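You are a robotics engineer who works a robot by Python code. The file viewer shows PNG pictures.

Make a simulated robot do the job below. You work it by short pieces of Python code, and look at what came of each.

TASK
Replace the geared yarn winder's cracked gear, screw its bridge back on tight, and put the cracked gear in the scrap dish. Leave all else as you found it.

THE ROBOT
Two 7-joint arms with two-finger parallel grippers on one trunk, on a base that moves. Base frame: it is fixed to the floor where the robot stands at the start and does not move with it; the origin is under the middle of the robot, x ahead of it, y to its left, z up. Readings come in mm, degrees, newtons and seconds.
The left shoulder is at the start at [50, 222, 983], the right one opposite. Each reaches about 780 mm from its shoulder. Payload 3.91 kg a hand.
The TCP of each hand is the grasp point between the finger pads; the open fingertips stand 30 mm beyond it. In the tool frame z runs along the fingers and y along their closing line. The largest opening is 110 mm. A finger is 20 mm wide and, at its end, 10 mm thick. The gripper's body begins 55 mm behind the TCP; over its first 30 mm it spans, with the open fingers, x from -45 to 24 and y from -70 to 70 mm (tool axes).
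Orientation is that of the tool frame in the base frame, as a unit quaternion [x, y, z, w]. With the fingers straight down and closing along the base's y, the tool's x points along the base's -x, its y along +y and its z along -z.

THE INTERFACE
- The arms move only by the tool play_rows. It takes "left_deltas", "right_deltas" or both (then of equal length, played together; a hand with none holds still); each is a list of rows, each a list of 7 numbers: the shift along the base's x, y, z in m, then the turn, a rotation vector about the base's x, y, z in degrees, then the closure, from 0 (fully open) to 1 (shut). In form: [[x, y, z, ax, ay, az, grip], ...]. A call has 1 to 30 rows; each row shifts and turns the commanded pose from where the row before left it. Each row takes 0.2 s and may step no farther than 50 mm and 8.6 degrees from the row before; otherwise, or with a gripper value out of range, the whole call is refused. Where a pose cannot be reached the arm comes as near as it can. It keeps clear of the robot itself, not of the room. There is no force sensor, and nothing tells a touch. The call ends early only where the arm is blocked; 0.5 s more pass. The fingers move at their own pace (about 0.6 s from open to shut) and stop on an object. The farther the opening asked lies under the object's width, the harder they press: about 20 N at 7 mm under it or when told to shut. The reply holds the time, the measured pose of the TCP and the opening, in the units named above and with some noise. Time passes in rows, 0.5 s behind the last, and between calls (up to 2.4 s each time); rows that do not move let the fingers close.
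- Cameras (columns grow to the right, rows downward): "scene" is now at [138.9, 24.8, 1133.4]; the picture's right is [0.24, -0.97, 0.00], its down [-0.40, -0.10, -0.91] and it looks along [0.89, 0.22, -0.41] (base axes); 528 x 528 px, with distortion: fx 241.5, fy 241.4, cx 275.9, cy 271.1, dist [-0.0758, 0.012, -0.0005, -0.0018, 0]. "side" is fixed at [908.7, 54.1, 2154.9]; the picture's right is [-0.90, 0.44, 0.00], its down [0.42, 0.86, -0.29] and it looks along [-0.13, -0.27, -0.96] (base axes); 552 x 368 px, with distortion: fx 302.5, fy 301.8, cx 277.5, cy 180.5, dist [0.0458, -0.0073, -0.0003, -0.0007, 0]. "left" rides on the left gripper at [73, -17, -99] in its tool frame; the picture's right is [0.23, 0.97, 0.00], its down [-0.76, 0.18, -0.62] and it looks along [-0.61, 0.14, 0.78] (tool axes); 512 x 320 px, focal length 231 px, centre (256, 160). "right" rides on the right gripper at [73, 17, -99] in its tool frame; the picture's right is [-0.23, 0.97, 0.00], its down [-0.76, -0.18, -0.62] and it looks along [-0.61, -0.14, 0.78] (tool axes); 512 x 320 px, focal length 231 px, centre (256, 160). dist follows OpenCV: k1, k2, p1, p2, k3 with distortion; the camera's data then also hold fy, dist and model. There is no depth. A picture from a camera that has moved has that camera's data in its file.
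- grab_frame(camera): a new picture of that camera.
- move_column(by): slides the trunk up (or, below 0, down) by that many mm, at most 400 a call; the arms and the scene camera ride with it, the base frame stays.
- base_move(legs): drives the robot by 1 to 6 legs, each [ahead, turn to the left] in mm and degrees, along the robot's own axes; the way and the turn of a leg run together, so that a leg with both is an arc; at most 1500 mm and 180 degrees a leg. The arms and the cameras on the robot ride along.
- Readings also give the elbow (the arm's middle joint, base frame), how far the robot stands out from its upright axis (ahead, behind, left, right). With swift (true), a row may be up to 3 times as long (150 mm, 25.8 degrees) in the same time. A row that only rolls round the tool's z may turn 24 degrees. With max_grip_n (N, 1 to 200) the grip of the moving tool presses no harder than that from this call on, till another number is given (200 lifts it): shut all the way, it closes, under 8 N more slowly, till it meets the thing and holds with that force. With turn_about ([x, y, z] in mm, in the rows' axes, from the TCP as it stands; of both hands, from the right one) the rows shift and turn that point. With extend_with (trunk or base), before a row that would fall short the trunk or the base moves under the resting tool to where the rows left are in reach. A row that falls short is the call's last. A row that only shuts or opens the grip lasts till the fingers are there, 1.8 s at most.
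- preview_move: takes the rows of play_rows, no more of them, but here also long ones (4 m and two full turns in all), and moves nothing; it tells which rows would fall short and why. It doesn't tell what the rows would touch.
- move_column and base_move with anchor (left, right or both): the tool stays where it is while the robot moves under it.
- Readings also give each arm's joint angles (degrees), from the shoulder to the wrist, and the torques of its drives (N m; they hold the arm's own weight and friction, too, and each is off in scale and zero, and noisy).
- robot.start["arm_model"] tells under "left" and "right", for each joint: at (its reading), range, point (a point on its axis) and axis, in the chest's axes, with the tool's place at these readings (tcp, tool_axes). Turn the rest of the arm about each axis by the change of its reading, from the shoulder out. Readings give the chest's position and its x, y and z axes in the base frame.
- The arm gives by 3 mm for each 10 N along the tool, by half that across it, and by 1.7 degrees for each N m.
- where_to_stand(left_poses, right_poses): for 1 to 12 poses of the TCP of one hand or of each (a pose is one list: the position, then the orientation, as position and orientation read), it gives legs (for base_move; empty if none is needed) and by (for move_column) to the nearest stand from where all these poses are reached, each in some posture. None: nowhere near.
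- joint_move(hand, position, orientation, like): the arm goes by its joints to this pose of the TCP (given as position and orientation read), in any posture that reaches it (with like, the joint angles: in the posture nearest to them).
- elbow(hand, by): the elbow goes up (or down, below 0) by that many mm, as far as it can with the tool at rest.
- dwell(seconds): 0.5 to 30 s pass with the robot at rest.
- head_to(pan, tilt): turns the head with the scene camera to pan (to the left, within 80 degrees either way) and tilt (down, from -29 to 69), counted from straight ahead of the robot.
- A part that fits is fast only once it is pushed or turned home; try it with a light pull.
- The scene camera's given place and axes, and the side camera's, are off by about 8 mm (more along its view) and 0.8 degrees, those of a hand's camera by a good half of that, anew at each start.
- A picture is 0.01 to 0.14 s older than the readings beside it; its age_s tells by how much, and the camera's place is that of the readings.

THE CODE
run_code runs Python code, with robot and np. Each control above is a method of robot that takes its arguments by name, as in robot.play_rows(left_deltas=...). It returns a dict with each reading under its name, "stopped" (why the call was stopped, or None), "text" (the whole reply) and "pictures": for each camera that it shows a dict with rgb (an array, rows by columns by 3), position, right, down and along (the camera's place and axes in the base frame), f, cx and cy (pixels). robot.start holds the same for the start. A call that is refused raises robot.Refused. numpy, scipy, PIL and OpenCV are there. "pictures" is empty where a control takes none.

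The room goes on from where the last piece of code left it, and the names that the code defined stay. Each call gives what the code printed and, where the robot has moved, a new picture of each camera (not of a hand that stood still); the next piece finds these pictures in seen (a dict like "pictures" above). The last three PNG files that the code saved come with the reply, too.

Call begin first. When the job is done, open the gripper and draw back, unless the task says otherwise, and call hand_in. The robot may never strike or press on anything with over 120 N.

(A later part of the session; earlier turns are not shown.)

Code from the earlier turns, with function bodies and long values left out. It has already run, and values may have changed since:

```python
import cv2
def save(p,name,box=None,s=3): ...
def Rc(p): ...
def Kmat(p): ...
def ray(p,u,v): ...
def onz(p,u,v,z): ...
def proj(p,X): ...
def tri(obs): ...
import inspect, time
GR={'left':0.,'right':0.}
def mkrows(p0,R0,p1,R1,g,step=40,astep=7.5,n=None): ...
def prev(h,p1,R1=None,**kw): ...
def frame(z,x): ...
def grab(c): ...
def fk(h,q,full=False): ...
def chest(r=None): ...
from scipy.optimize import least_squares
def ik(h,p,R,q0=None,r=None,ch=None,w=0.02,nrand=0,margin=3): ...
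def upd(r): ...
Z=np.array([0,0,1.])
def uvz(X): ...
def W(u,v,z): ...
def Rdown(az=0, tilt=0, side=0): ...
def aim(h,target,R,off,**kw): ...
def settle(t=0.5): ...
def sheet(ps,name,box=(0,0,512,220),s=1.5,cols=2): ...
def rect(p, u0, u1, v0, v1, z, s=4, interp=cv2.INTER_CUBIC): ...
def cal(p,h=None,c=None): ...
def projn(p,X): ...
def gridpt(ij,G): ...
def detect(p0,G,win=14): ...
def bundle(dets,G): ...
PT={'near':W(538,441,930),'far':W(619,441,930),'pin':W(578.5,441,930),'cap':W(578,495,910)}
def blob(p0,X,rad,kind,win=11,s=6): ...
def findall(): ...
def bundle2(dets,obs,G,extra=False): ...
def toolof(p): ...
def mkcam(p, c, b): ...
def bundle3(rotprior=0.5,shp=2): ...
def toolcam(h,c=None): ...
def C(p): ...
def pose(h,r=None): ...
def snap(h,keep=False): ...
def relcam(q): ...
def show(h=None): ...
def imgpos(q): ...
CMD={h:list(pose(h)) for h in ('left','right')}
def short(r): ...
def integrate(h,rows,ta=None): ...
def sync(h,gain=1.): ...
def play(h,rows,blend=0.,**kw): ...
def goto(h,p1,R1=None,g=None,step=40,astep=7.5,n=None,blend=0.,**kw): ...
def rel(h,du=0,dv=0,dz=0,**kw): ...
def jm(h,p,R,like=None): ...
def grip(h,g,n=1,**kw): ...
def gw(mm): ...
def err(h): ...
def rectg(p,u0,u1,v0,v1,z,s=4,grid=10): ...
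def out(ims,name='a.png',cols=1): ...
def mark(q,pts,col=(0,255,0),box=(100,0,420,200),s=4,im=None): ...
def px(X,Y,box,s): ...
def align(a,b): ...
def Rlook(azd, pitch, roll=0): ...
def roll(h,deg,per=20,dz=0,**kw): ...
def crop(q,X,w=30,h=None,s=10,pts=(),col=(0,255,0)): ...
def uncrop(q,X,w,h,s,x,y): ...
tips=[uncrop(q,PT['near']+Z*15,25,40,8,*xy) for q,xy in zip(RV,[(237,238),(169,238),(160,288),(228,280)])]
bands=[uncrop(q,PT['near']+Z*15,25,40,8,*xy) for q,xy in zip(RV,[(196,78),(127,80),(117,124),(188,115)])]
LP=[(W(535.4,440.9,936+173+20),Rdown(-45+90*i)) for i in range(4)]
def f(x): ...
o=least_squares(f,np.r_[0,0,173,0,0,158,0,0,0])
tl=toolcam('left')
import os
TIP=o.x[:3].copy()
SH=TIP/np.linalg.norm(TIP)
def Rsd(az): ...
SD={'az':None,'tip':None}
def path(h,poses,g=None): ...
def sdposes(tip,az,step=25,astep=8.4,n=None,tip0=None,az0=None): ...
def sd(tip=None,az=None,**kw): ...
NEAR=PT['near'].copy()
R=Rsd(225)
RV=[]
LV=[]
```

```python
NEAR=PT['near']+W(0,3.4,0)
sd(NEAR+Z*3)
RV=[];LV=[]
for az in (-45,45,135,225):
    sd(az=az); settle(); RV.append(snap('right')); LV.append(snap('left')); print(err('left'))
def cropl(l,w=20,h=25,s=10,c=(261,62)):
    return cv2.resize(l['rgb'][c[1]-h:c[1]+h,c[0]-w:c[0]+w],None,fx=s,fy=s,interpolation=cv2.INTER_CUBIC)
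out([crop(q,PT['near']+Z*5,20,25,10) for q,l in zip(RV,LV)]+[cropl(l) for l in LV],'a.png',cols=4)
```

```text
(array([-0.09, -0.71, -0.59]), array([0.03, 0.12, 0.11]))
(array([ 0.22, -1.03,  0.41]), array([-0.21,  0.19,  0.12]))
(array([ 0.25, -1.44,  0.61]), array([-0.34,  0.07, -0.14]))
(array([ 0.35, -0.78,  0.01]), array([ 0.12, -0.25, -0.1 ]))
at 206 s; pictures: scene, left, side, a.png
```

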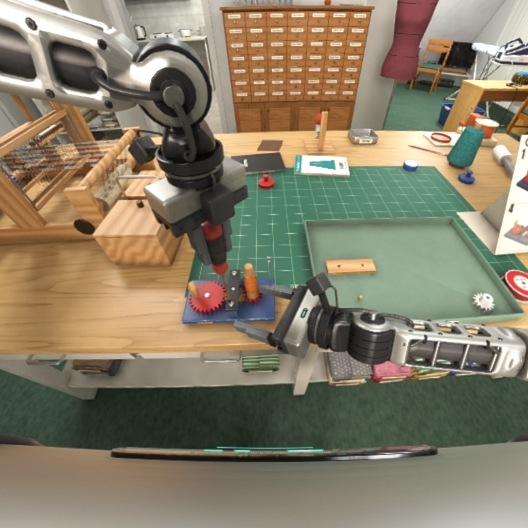

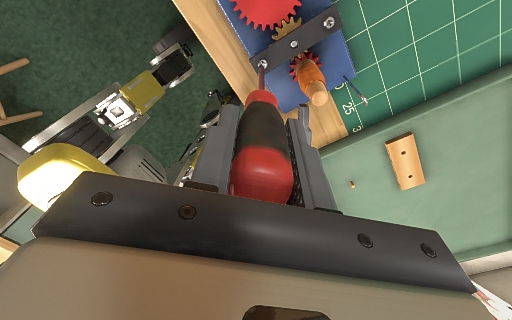

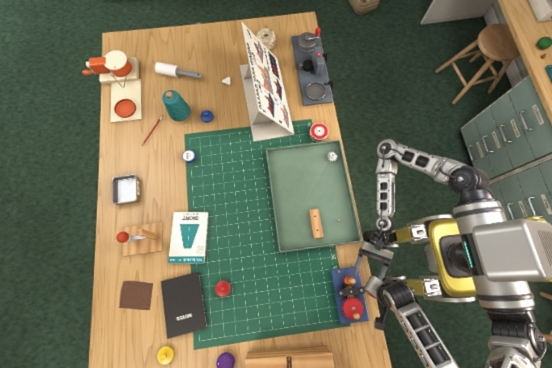

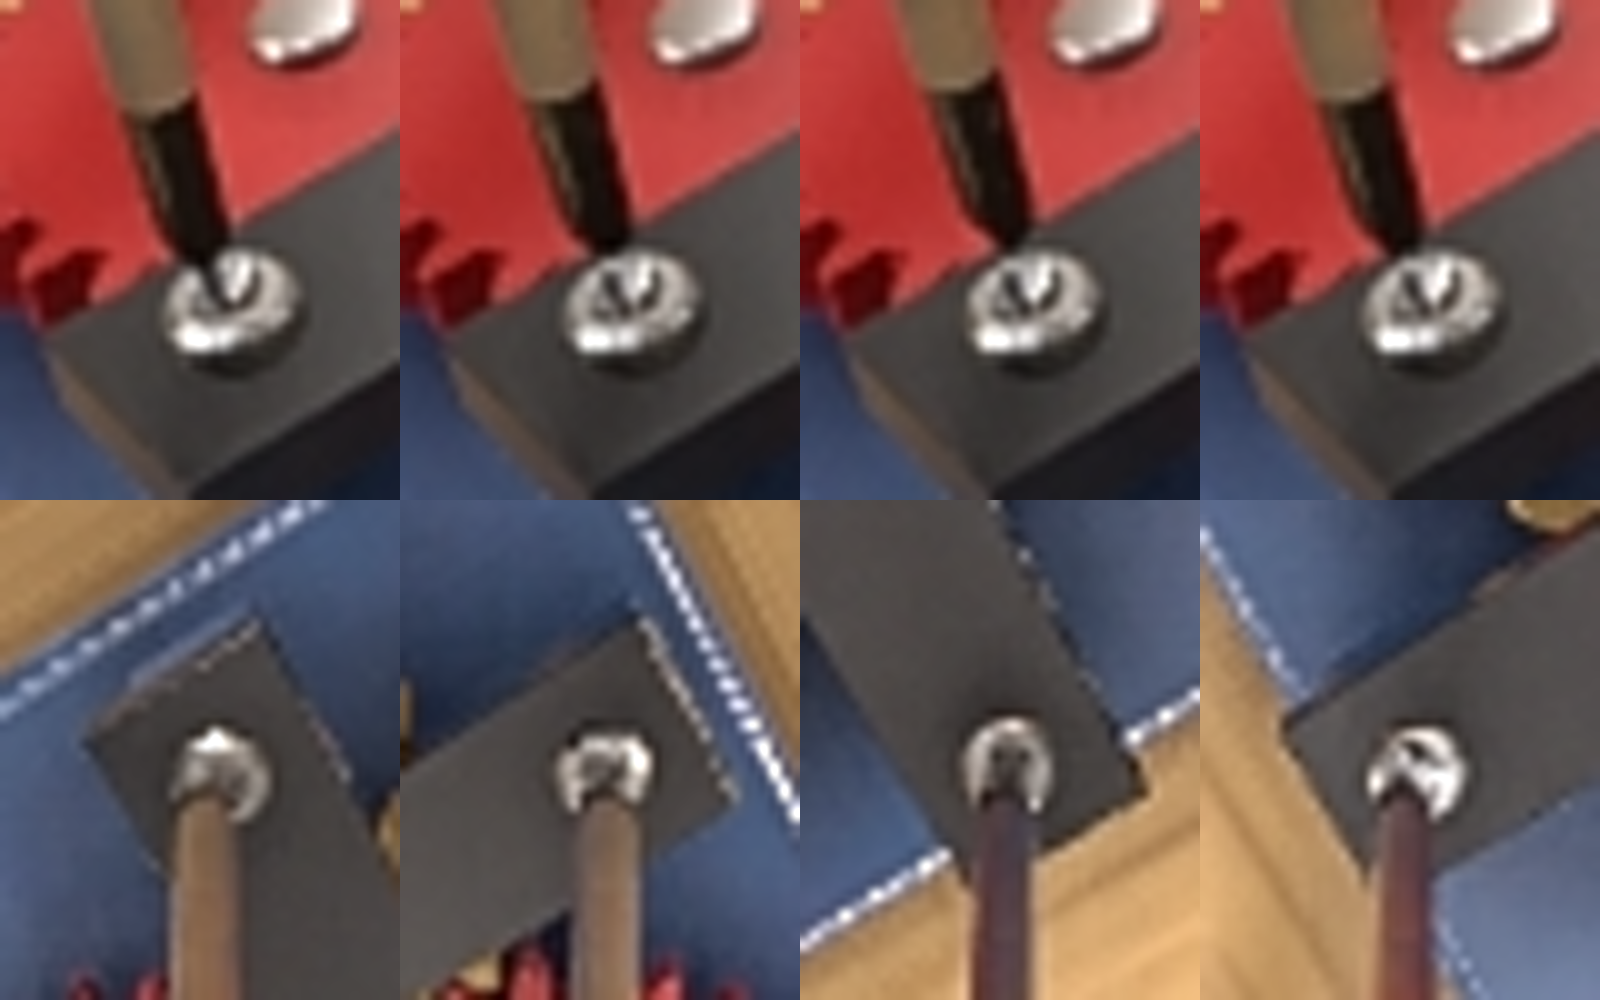

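```python
NEAR=PT['near']+W(0.7,3.4,0)
sd(NEAR+Z*3,-60)
RV=[];LV=[]
for dz in (1,-1,-3,-5,-6.5):
    r=sd(NEAR+Z*dz); RV.append(snap('right')); LV.append(snap('left')); print(dz,err('left'),r['left_joint torques'],r['left_joint angles'])
out([crop(q,PT['near']+Z*5,16,25,10) for q,l in zip(RV,LV)]+[cropl(l,16) for l in LV],'a.png',cols=5)
```

```text
1 (array([ 0.15, -1.35, -0.19]), array([-0.14,  0.13,  0.32])) [7.12, 0.31, 5.66, -1.06, 0.02, -0.07, 0.07] [103.1, 34.0, -91.7, 113.9, -76.3, 91.1, -158.1]
-1 (array([-0.1 , -2.17, -0.29]), array([-0.14,  0.13,  0.32])) [7.39, 0.43, 5.6, -1.26, 0.03, -0.05, 0.02] [102.8, 34.0, -91.8, 114.0, -76.6, 90.9, -158.0]
-3 (array([-0.54,  0.43,  0.11]), array([ 0.03, -0.06,  0.32])) [6.98, -0.79, 5.29, -0.77, 0.16, -0.17, 0.05] [102.7, 34.1, -92.0, 114.1, -77.0, 90.8, -157.9]
-5 (array([-0.95,  0.4 ,  1.61]), array([ 0.02, -0.42,  0.23])) [5.48, -0.18, 4.01, -0.13, 0.26, -0.22, 0.05] [102.7, 34.1, -92.1, 114.4, -77.4, 90.7, -157.7]
-6.5 (array([-1.04,  0.36,  3.11]), array([ 0.02, -0.42,  0.23])) [4.63, -0.49, 3.22, 0.21, 0.26, -0.24, 0.02] [102.7, 34.1, -92.0, 114.5, -77.4, 90.7, -157.6]
at 216 s; pictures: scene, left, side, a.png
```

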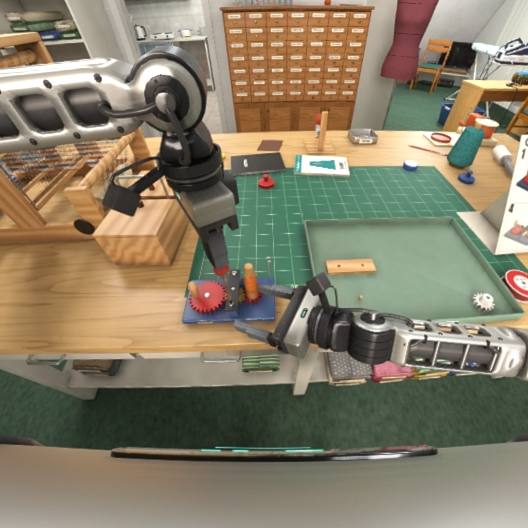

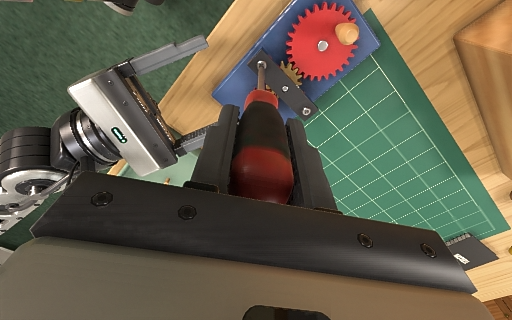

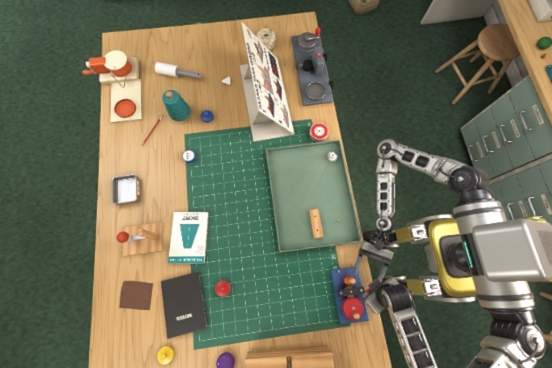

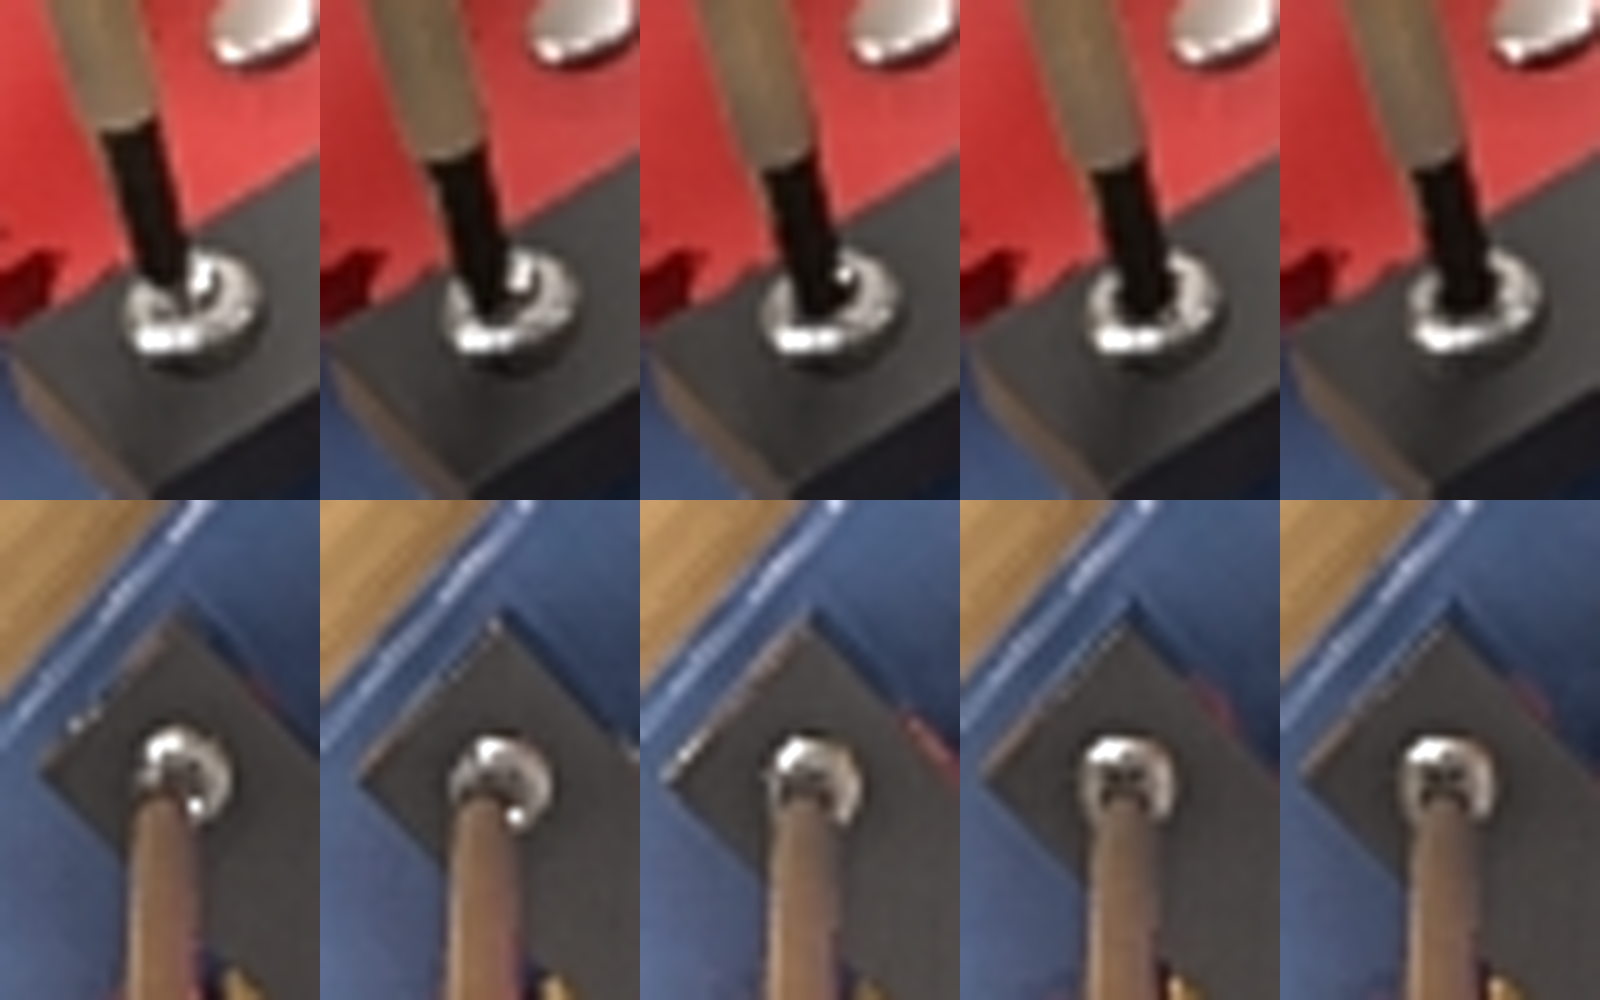

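```python
NEAR=PT['near']+W(1.2,4.0,0)
RV=[];LV=[]
for az in (-45,-30,-15,0,15):
    r=sd(NEAR+Z*-6.5,az,astep=5); RV.append(snap('right')); LV.append(snap('left')); print(az,err('left'),r['left_joint torques'],r['left_opening'])
out([crop(q,PT['near']+Z*5,16,25,10) for q,l in zip(RV,LV)]+[cropl(l,16) for l in LV],'a.png',cols=5)
out([mark(q,[],s=2.5,box=(180,20,480,200)) for q in (RV[0],RV[-1])],'b.png',cols=2)
```

```text
-45 (array([-0.72, -1.12,  3.11]), array([ 0.31, -0.18, -0.3 ])) [5.88, -0.73, 3.77, -1.38, 0.03, -0.13, 0.05] 29.6
-30 (array([-1.61, -1.63,  4.21]), array([ 0.35, -0.53, -0.12])) [6.04, -1.07, 3.52, -1.19, 0.23, -0.02, 0.05] 29.6
-15 (array([-1.23, -1.5 ,  2.81]), array([ 0.11, -0.05, -0.06])) [5.61, -0.73, 4.15, -0.76, 0.26, -0.35, 0.03] 29.6
0 (array([-0.51, -2.1 ,  3.71]), array([ 0.02,  0.06, -0.  ])) [6.16, -1.42, 4.51, -1.58, 0.12, -0.25, -0.04] 29.6
15 (array([-1.01, -2.17,  3.71]), array([ 0.09, -0.13, -0.02])) [6.22, -0.54, 4.5, -0.88, 0.14, -0.33, 0.04] 29.6
at 221 s; pictures: scene, left, side, a.png, b.png
```

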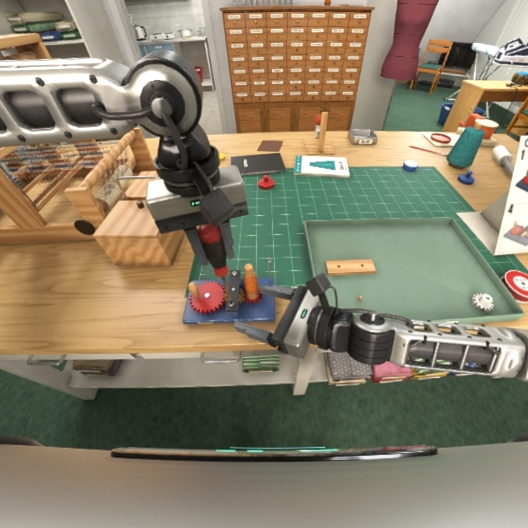

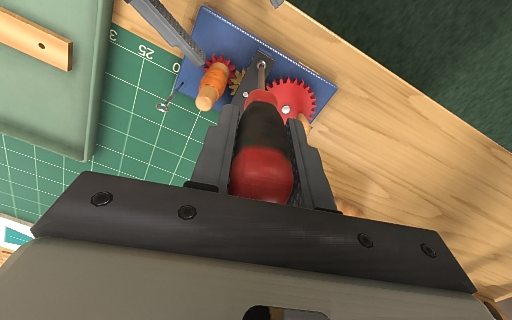

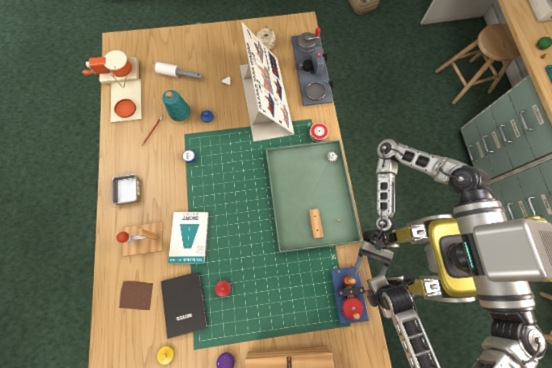

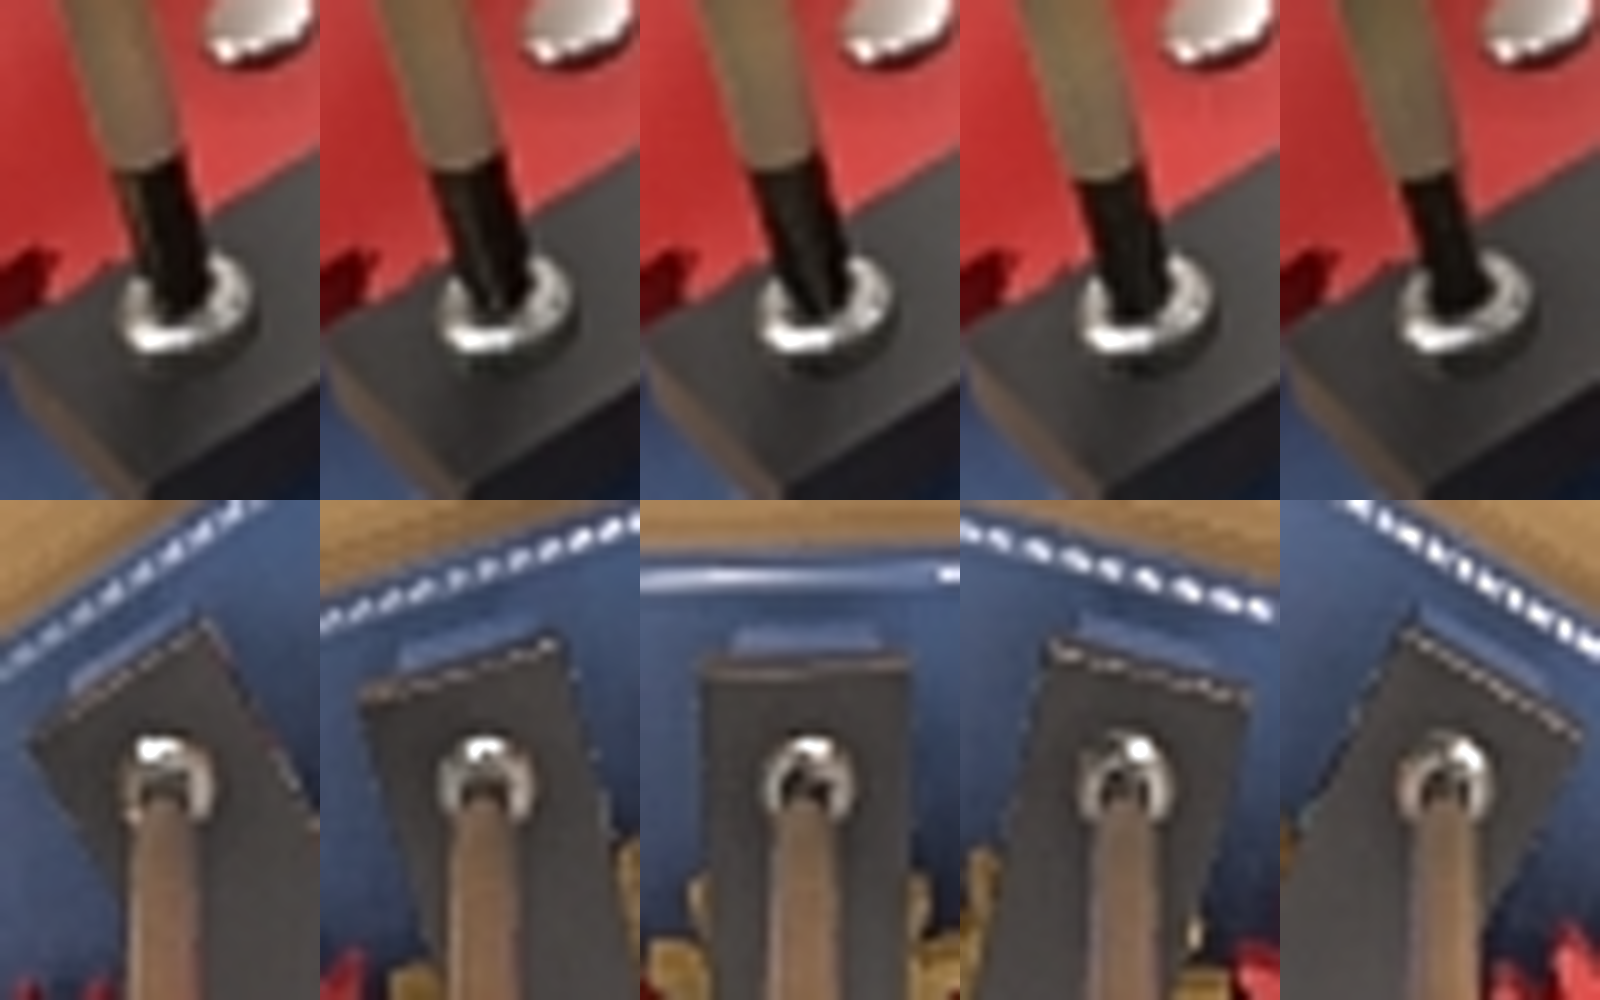

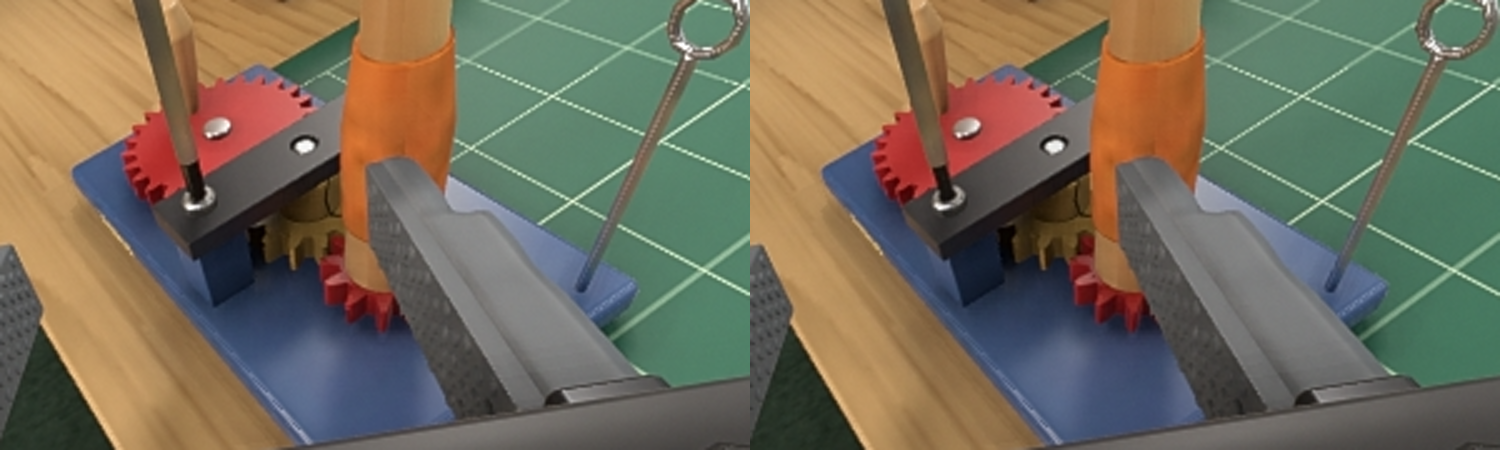

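```python
RV=[];LV=[]
for az in (30,45,60,90,120,150,180,210,240,265):
    r=sd(NEAR+Z*-6.5,az,astep=7.5); RV.append(snap('right')); LV.append(snap('left')); print(az,err('left'),r['left_joint torques'],r['left_opening'],r['left_joint angles'][6])
out([crop(q,PT['near']+Z*5,16,25,10) for q,l in zip(RV,LV)],'a.png',cols=5)
out([mark(q,[],s=2.5,box=(180,20,480,200)) for q in (RV[0],RV[-1])],'b.png',cols=2)
```

```text
30 (array([-1.33, -1.53,  2.71]), array([ 0.29, -0.25, -0.33])) [6.34, -1.1, 4.15, -0.9, 0.04, -0.12, 0.05] 29.6 -68.8
45 (array([-0.22, -1.38,  2.21]), array([0.04, 0.21, 0.12])) [5.71, -1.14, 3.77, -1.66, 0.04, -0.33, -0.05] 29.6 -53.7
60 (array([-0.47, -1.88,  2.21]), array([0.17, 0.13, 0.03])) [6.48, -1.04, 4.0, -1.14, -0.03, -0.13, 0.03] 29.6 -39.0
90 (array([-1.77, -1.15,  2.31]), array([-0.27, -0.15, -0.25])) [5.85, -0.56, 3.14, -1.76, 0.0, 0.25, 0.04] 29.6 -8.9
120 (array([-1.64, -1.85,  2.81]), array([-0.18, -0.01, -0.26])) [5.63, -0.17, 3.38, -1.93, -0.01, 0.06, -0.05] 29.6 21.1
150 (array([-1.8 , -1.69,  2.91]), array([-0.31, -0.16, -0.01])) [5.72, 0.16, 3.05, -0.95, -0.08, 0.15, 0.02] 29.6 51.0
180 (array([-0.38, -2.48,  3.01]), array([-0.47, -0.14,  0.11])) [6.27, -1.12, 3.62, -1.53, -0.12, 0.17, 0.04] 29.6 79.7
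210 (array([-1.8 , -2.95,  2.61]), array([-0.37, -0.41, -0.34])) [5.73, -1.07, 2.95, -1.26, 0.18, 0.08, 0.01] 29.6 108.1
240 (array([-1.46, -2.73,  2.61]), array([-0.19, -0.29, -0.38])) [5.5, -1.1, 3.2, -1.7, 0.22, -0.03, 0.04] 29.6 136.3
265 (array([-1.87, -2.45,  2.71]), array([-0.02, -0.5 , -0.28])) [4.81, -1.72, 2.57, -1.9, 0.25, -0.06, 0.06] 29.6 159.6
at 231 s; pictures: scene, left, side, a.png, b.png
```

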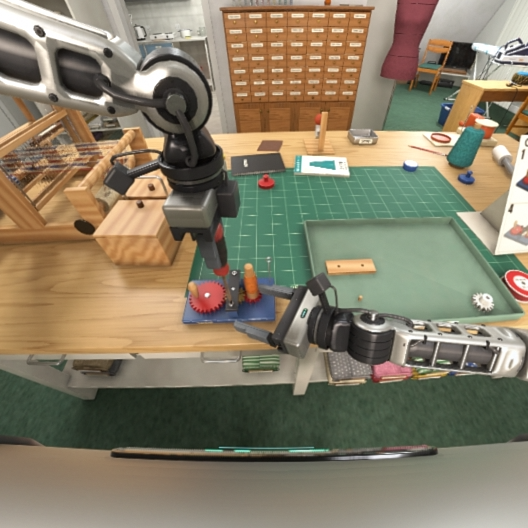

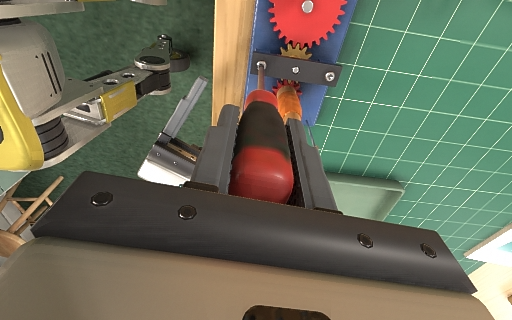

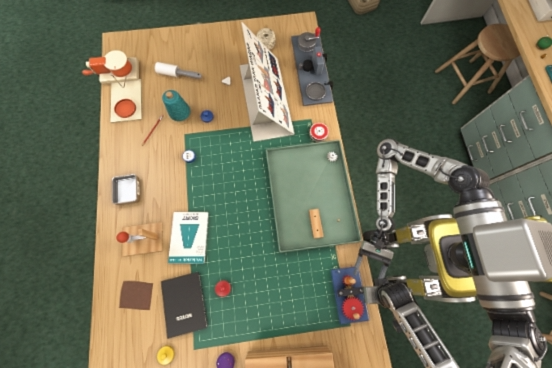

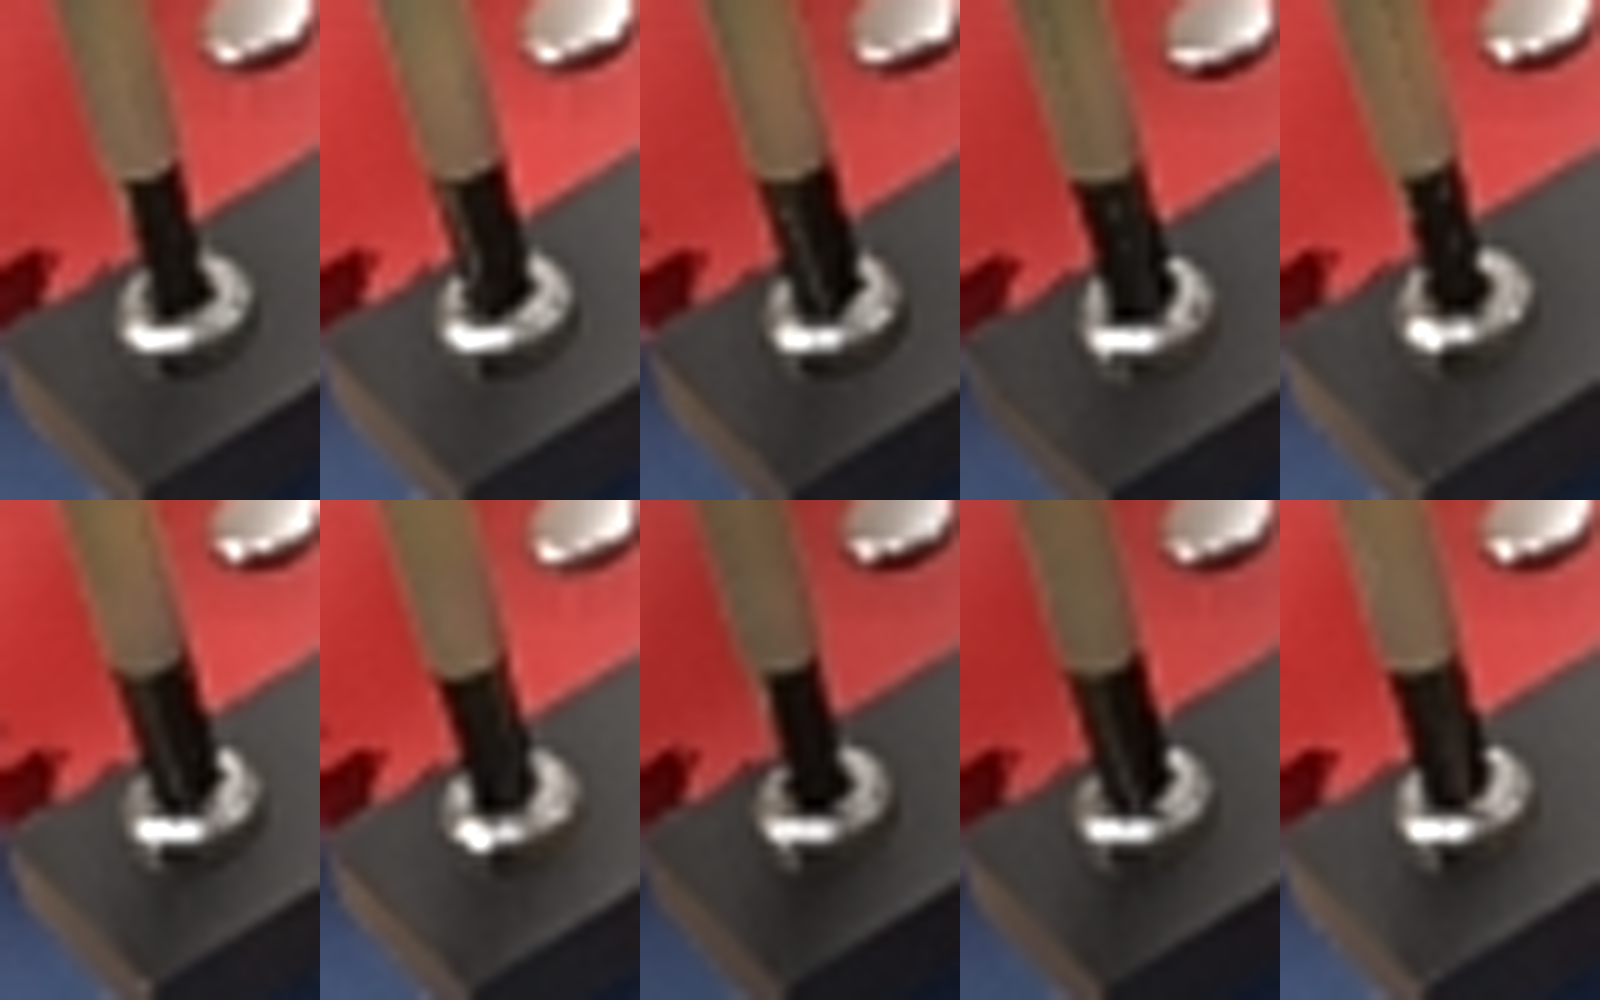

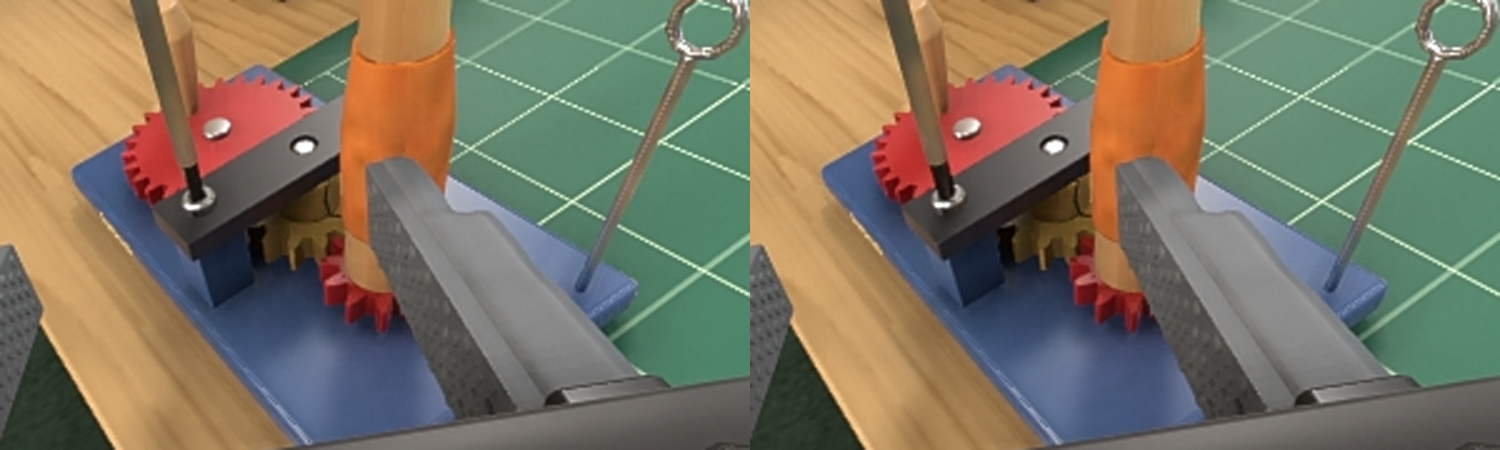

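```python
def stroke(S,h,a0,a1,dh,press=6.0,lift=3.5,cam='right',verbose=True):
    # S: commanded tip place for a seated screw; h: height of the head now
    if abs(SD['az']-a0)>0.1: sd(S+Z*(h+lift),a0,astep=22)
    ps=sdposes(S+Z*(h-press),a0,step=3)
    ps+=sdposes(S+Z*(h+dh-press),a1,tip0=S+Z*(h-press),az0=a0)
    r=play('left',path('left',ps)); SD['tip']=S+Z*(h+dh-press); SD['az']=a1
    q=snap(cam); e=err('left')
    if verbose: print('h %.1f'%(h+dh),e[0],e[1],r['left_joint torques'],r['left_joint angles'])
    return q
def lift(S,h,lift=3.5): return sd(S+Z*(h+lift),step=4)
hN=0.6; RV=[]
lift(NEAR,hN); RV.append(snap('right'))
t0=time.time()
for a0,a1 in [(-10,230),(-45,230),(-45,230),(-45,230)]:
    q=stroke(NEAR,hN,a0,a1,0.6); hN+=0.6; RV.append(q)
    lift(NEAR,hN); RV.append(snap('right'))
print(time.time()-t0)
out([crop(q,PT['near']+Z*5,16,25,10,[PT['near']+Z*k for k in (0,2,4,6)]) for q in RV],'a.png',cols=5)
```

```text
h 1.2 [-0.66 -1.    2.41] [-0.31 -0.47  0.09] [5.89, -0.9, 2.85, -1.59, -0.04, 0.2, 0.0] [121.0, 30.1, -112.7, 115.0, -68.1, 75.3, 128.4]
h 1.8 [-1.1  -1.25  2.51] [-0.31 -0.47 -0.02] [5.33, -1.52, 2.82, -1.11, 0.32, 0.03, 0.04] [119.2, 30.9, -110.0, 114.8, -69.1, 77.6, 129.1]
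h 2.4 [ 0.79 -1.89  2.51] [-0.4  -0.12 -0.12] [5.27, -0.63, 3.15, -0.92, 0.05, -0.06, 0.04] [117.4, 31.5, -108.0, 114.4, -69.8, 79.3, 129.0]
h 3.0 [-1.01 -2.48  1.81] [-0.12 -0.34 -0.27] [4.94, -0.87, 2.15, -0.49, 0.05, 0.17, 0.06] [115.2, 31.9, -105.2, 114.4, -71.3, 81.5, 129.6]
51.95653247833252
at 281 s; pictures: scene, left, side, a.png
```

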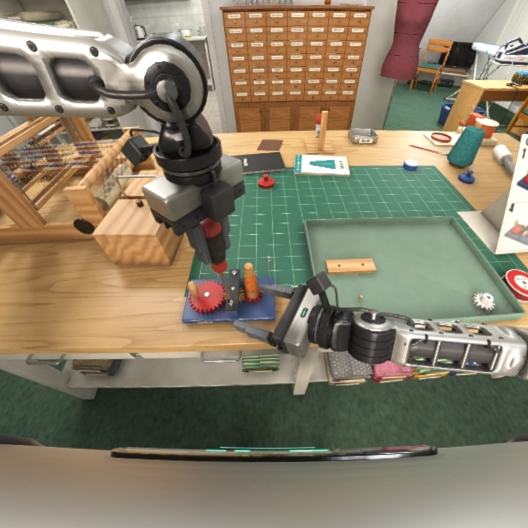

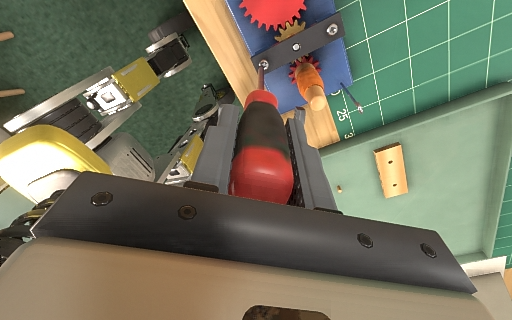

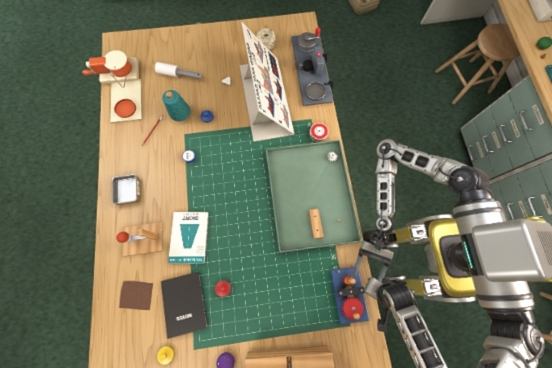

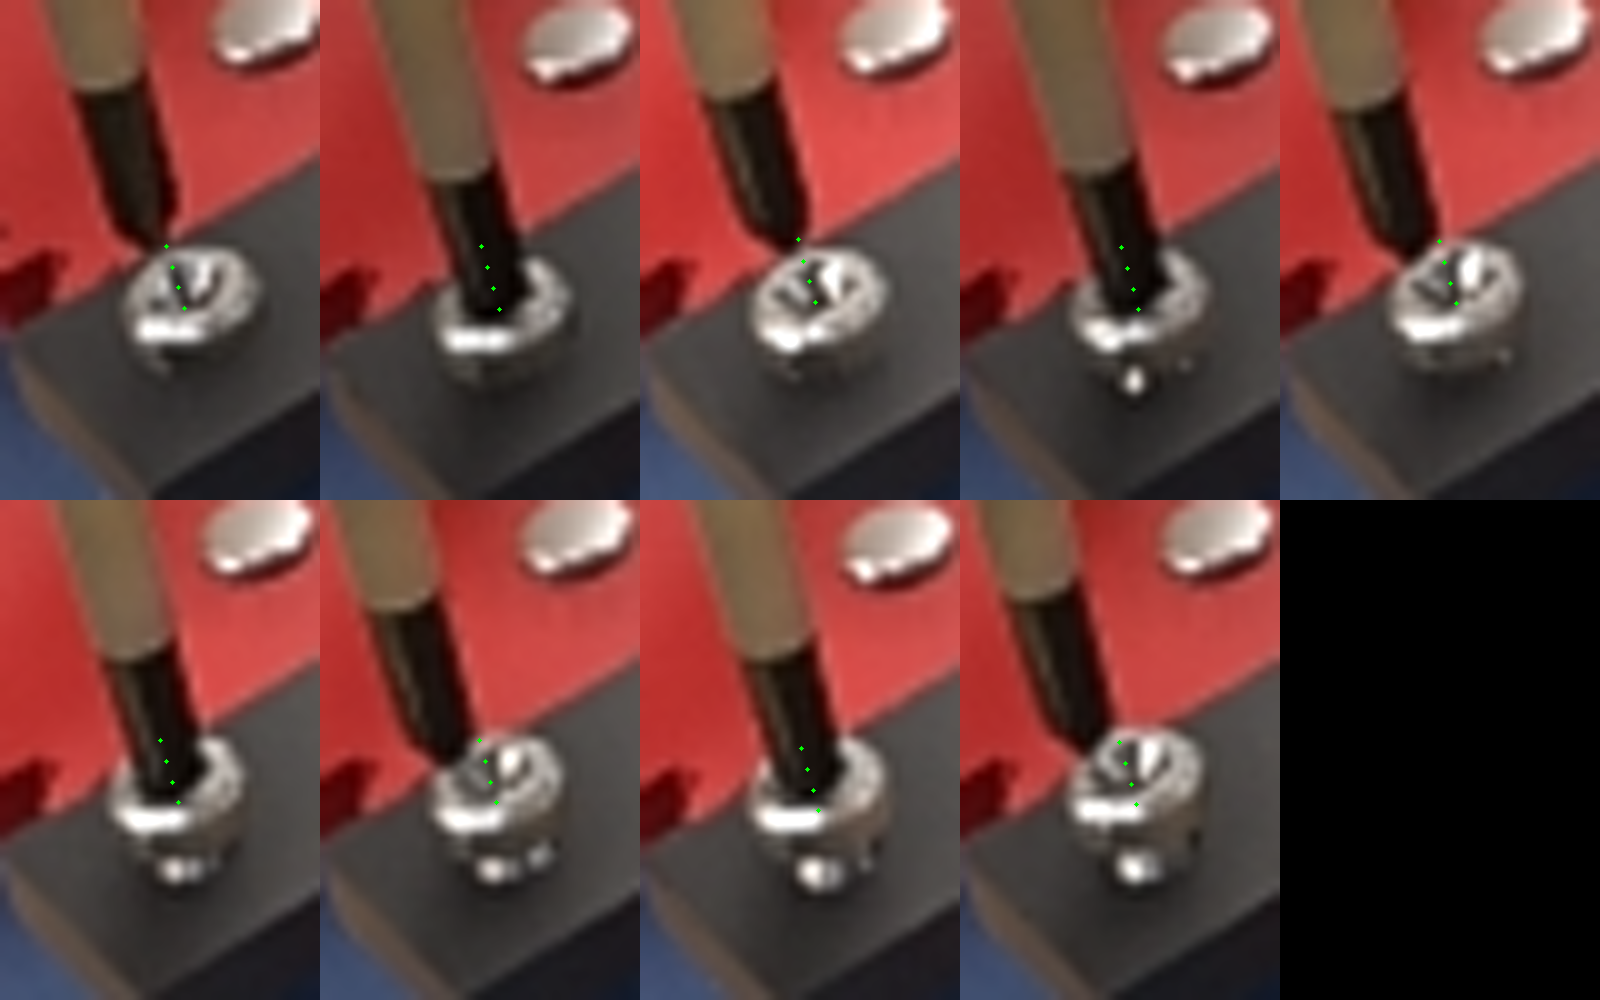

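```python
NEAR=PT['near']+W(1.8,3.7,0)
RV=[]
for i in range(4):
    q=stroke(NEAR,hN,-45,230,0.6); hN+=0.6; RV.append(q)
    lift(NEAR,hN,4.5); RV.append(snap('right'))
out([crop(q,PT['near']+Z*8,18,27,10,[PT['near']+Z*k for k in (0,2,4,6,8)]) for q in RV],'a.png',cols=4)
```

```text
h 3.6 [-0.35 -2.19  1.31] [-0.27 -0.31 -0.13] [4.93, -0.39, 1.99, -0.75, -0.19, -0.16, 0.03] [111.9, 32.6, -102.0, 114.6, -73.4, 83.9, 130.8]
h 4.2 [-1.71 -2.53  4.31] [-0.15 -0.5  -0.38] [3.95, -0.39, 1.25, -0.35, -0.19, -0.17, 0.05] [110.8, 33.0, -99.9, 114.7, -73.9, 85.5, 131.0]
h 4.8 [-1.61  0.35 -4.29] [-0.15 -0.08 -0.24] [6.86, -0.72, 5.77, -1.73, 0.26, 0.11, 0.06] [106.6, 33.2, -97.1, 114.7, -76.5, 87.5, 131.9]
h 5.4 [-1.61 -1.23 -5.29] [ 0.04 -0.37 -0.27] [7.59, -0.16, 5.13, -1.85, 0.03, 0.03, 0.04] [105.2, 33.2, -94.4, 114.7, -77.1, 89.9, 132.6]
at 330 s; pictures: scene, left, side, a.png
```

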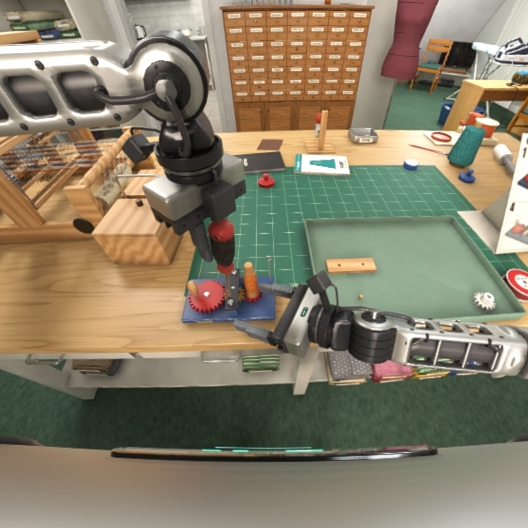

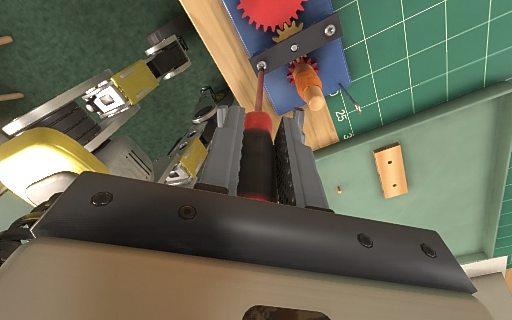

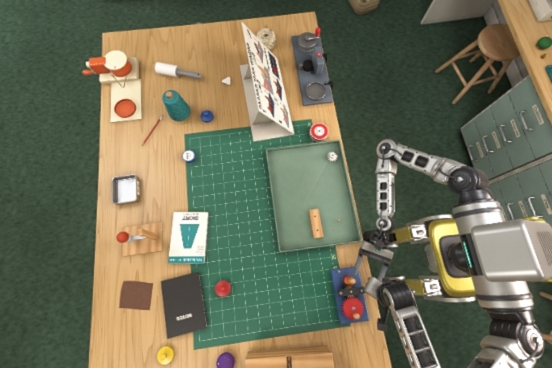

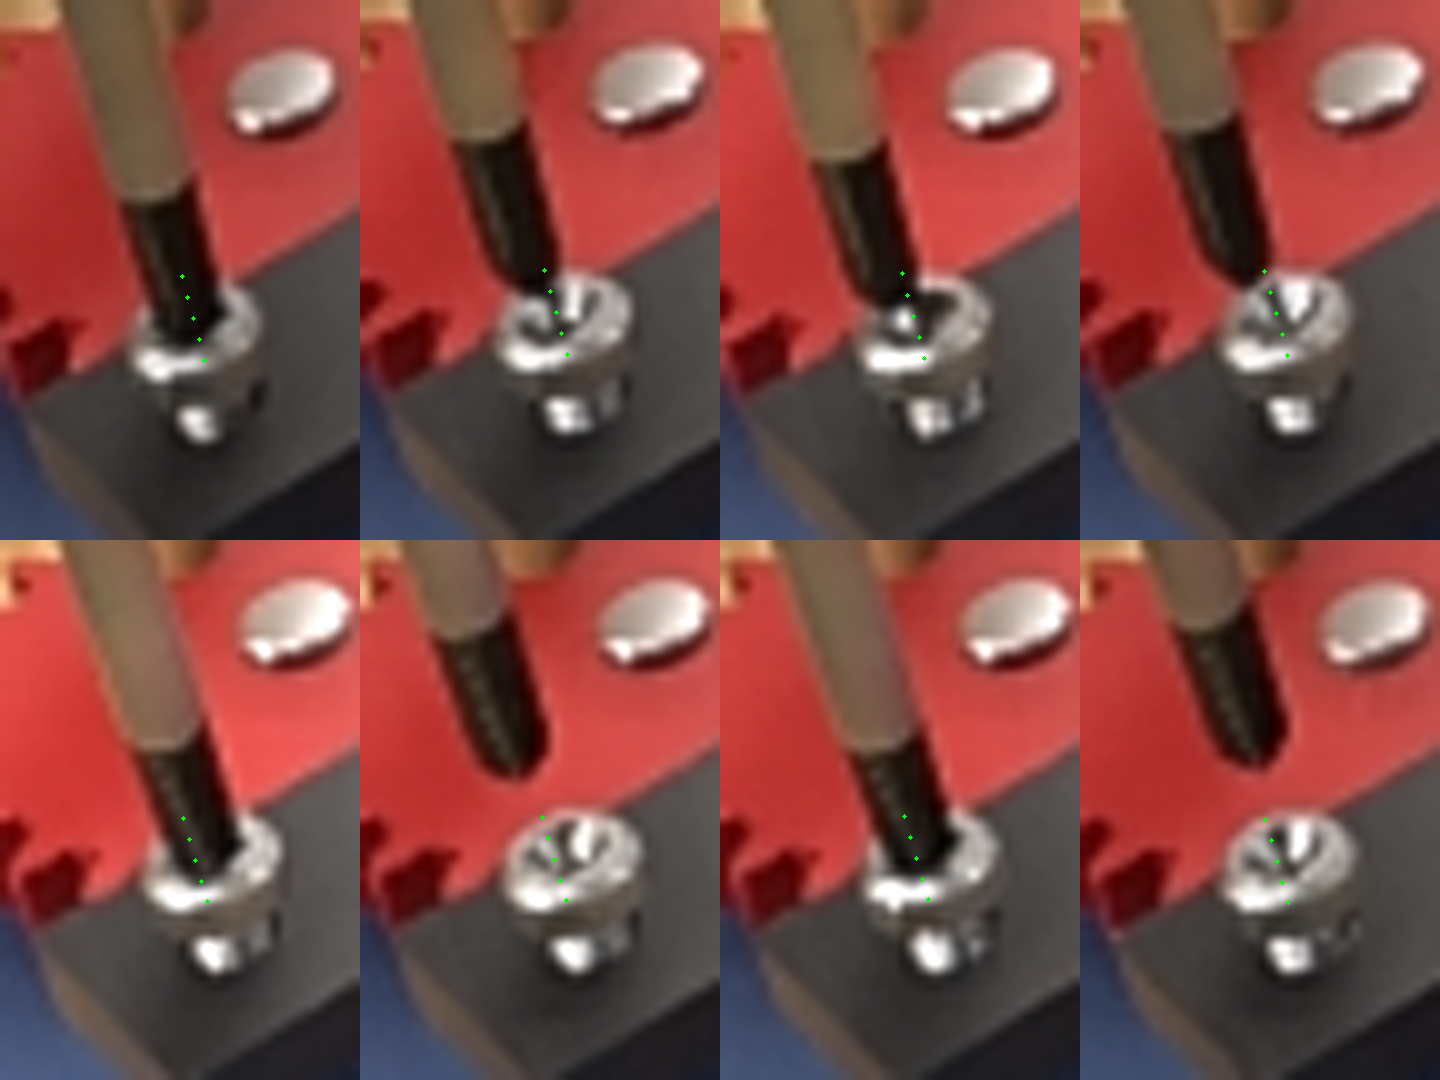

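```python
r=settle(); print(r['text']); print(err('left'),err('right'))
l=snap('left'); q=snap('right'); s_=grab('scene')
out([mark(l,[],box=(160,20,360,220),s=4), cv2.resize(s_['rgb'][170:330,140:300],None,fx=5,fy=5,interpolation=cv2.INTER_CUBIC)],'a.png',cols=2)
save(q,'b.png',(100,0,420,200),4)
```

```text
t: 330.8
left_position: [646.5, 251.6, 1110.4]
left_orientation: [0.963, 0.271, 0.009, -0.01]
left_opening: 22.3
left_joint angles: [106.7, 33.1, -94.5, 114.4, -75.7, 90.1, 132.2]
left_joint torques: [7.18, -0.09, 5.77, -1.72, 0.01, 0.05, -0.01]
left_elbow: [678.8, 530.6, 1303.4]
right_position: [595.6, 202.0, 964.5]
right_orientation: [0.736, 0.297, 0.565, -0.227]
right_opening: 79.7
right_joint angles: [38.2, 44.3, -84.1, 124.1, -13.5, -18.6, -121.5]
right_joint torques: [7.65, 2.23, 3.32, 5.51, -0.32, 0.49, 0.01]
right_elbow: [309.0, -162.6, 1052.8]
trunk travel left (down, up): [-470.0, 12.0]
robot x, y, heading: [271.0, 294.3, -20.1]
stands out: [425.0, 293.0, 427.0, 477.0]
chest position: [271.8, 290.9, 1229.7]
chest axes: [[0.9384, -0.3455, 0.0], [0.3455, 0.9384, 0.0], [0.0, 0.0, 1.0]]
head pan, tilt: [0.0, 50.0]
(array([-1.99, -1.36, -7.09]), array([ 0.11, -0.46, -0.27])) (array([ 0.07,  0.89, -1.28]), array([-0.05, -0.03,  0.12]))
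at 331 s; pictures: scene, side, a.png, b.png
```

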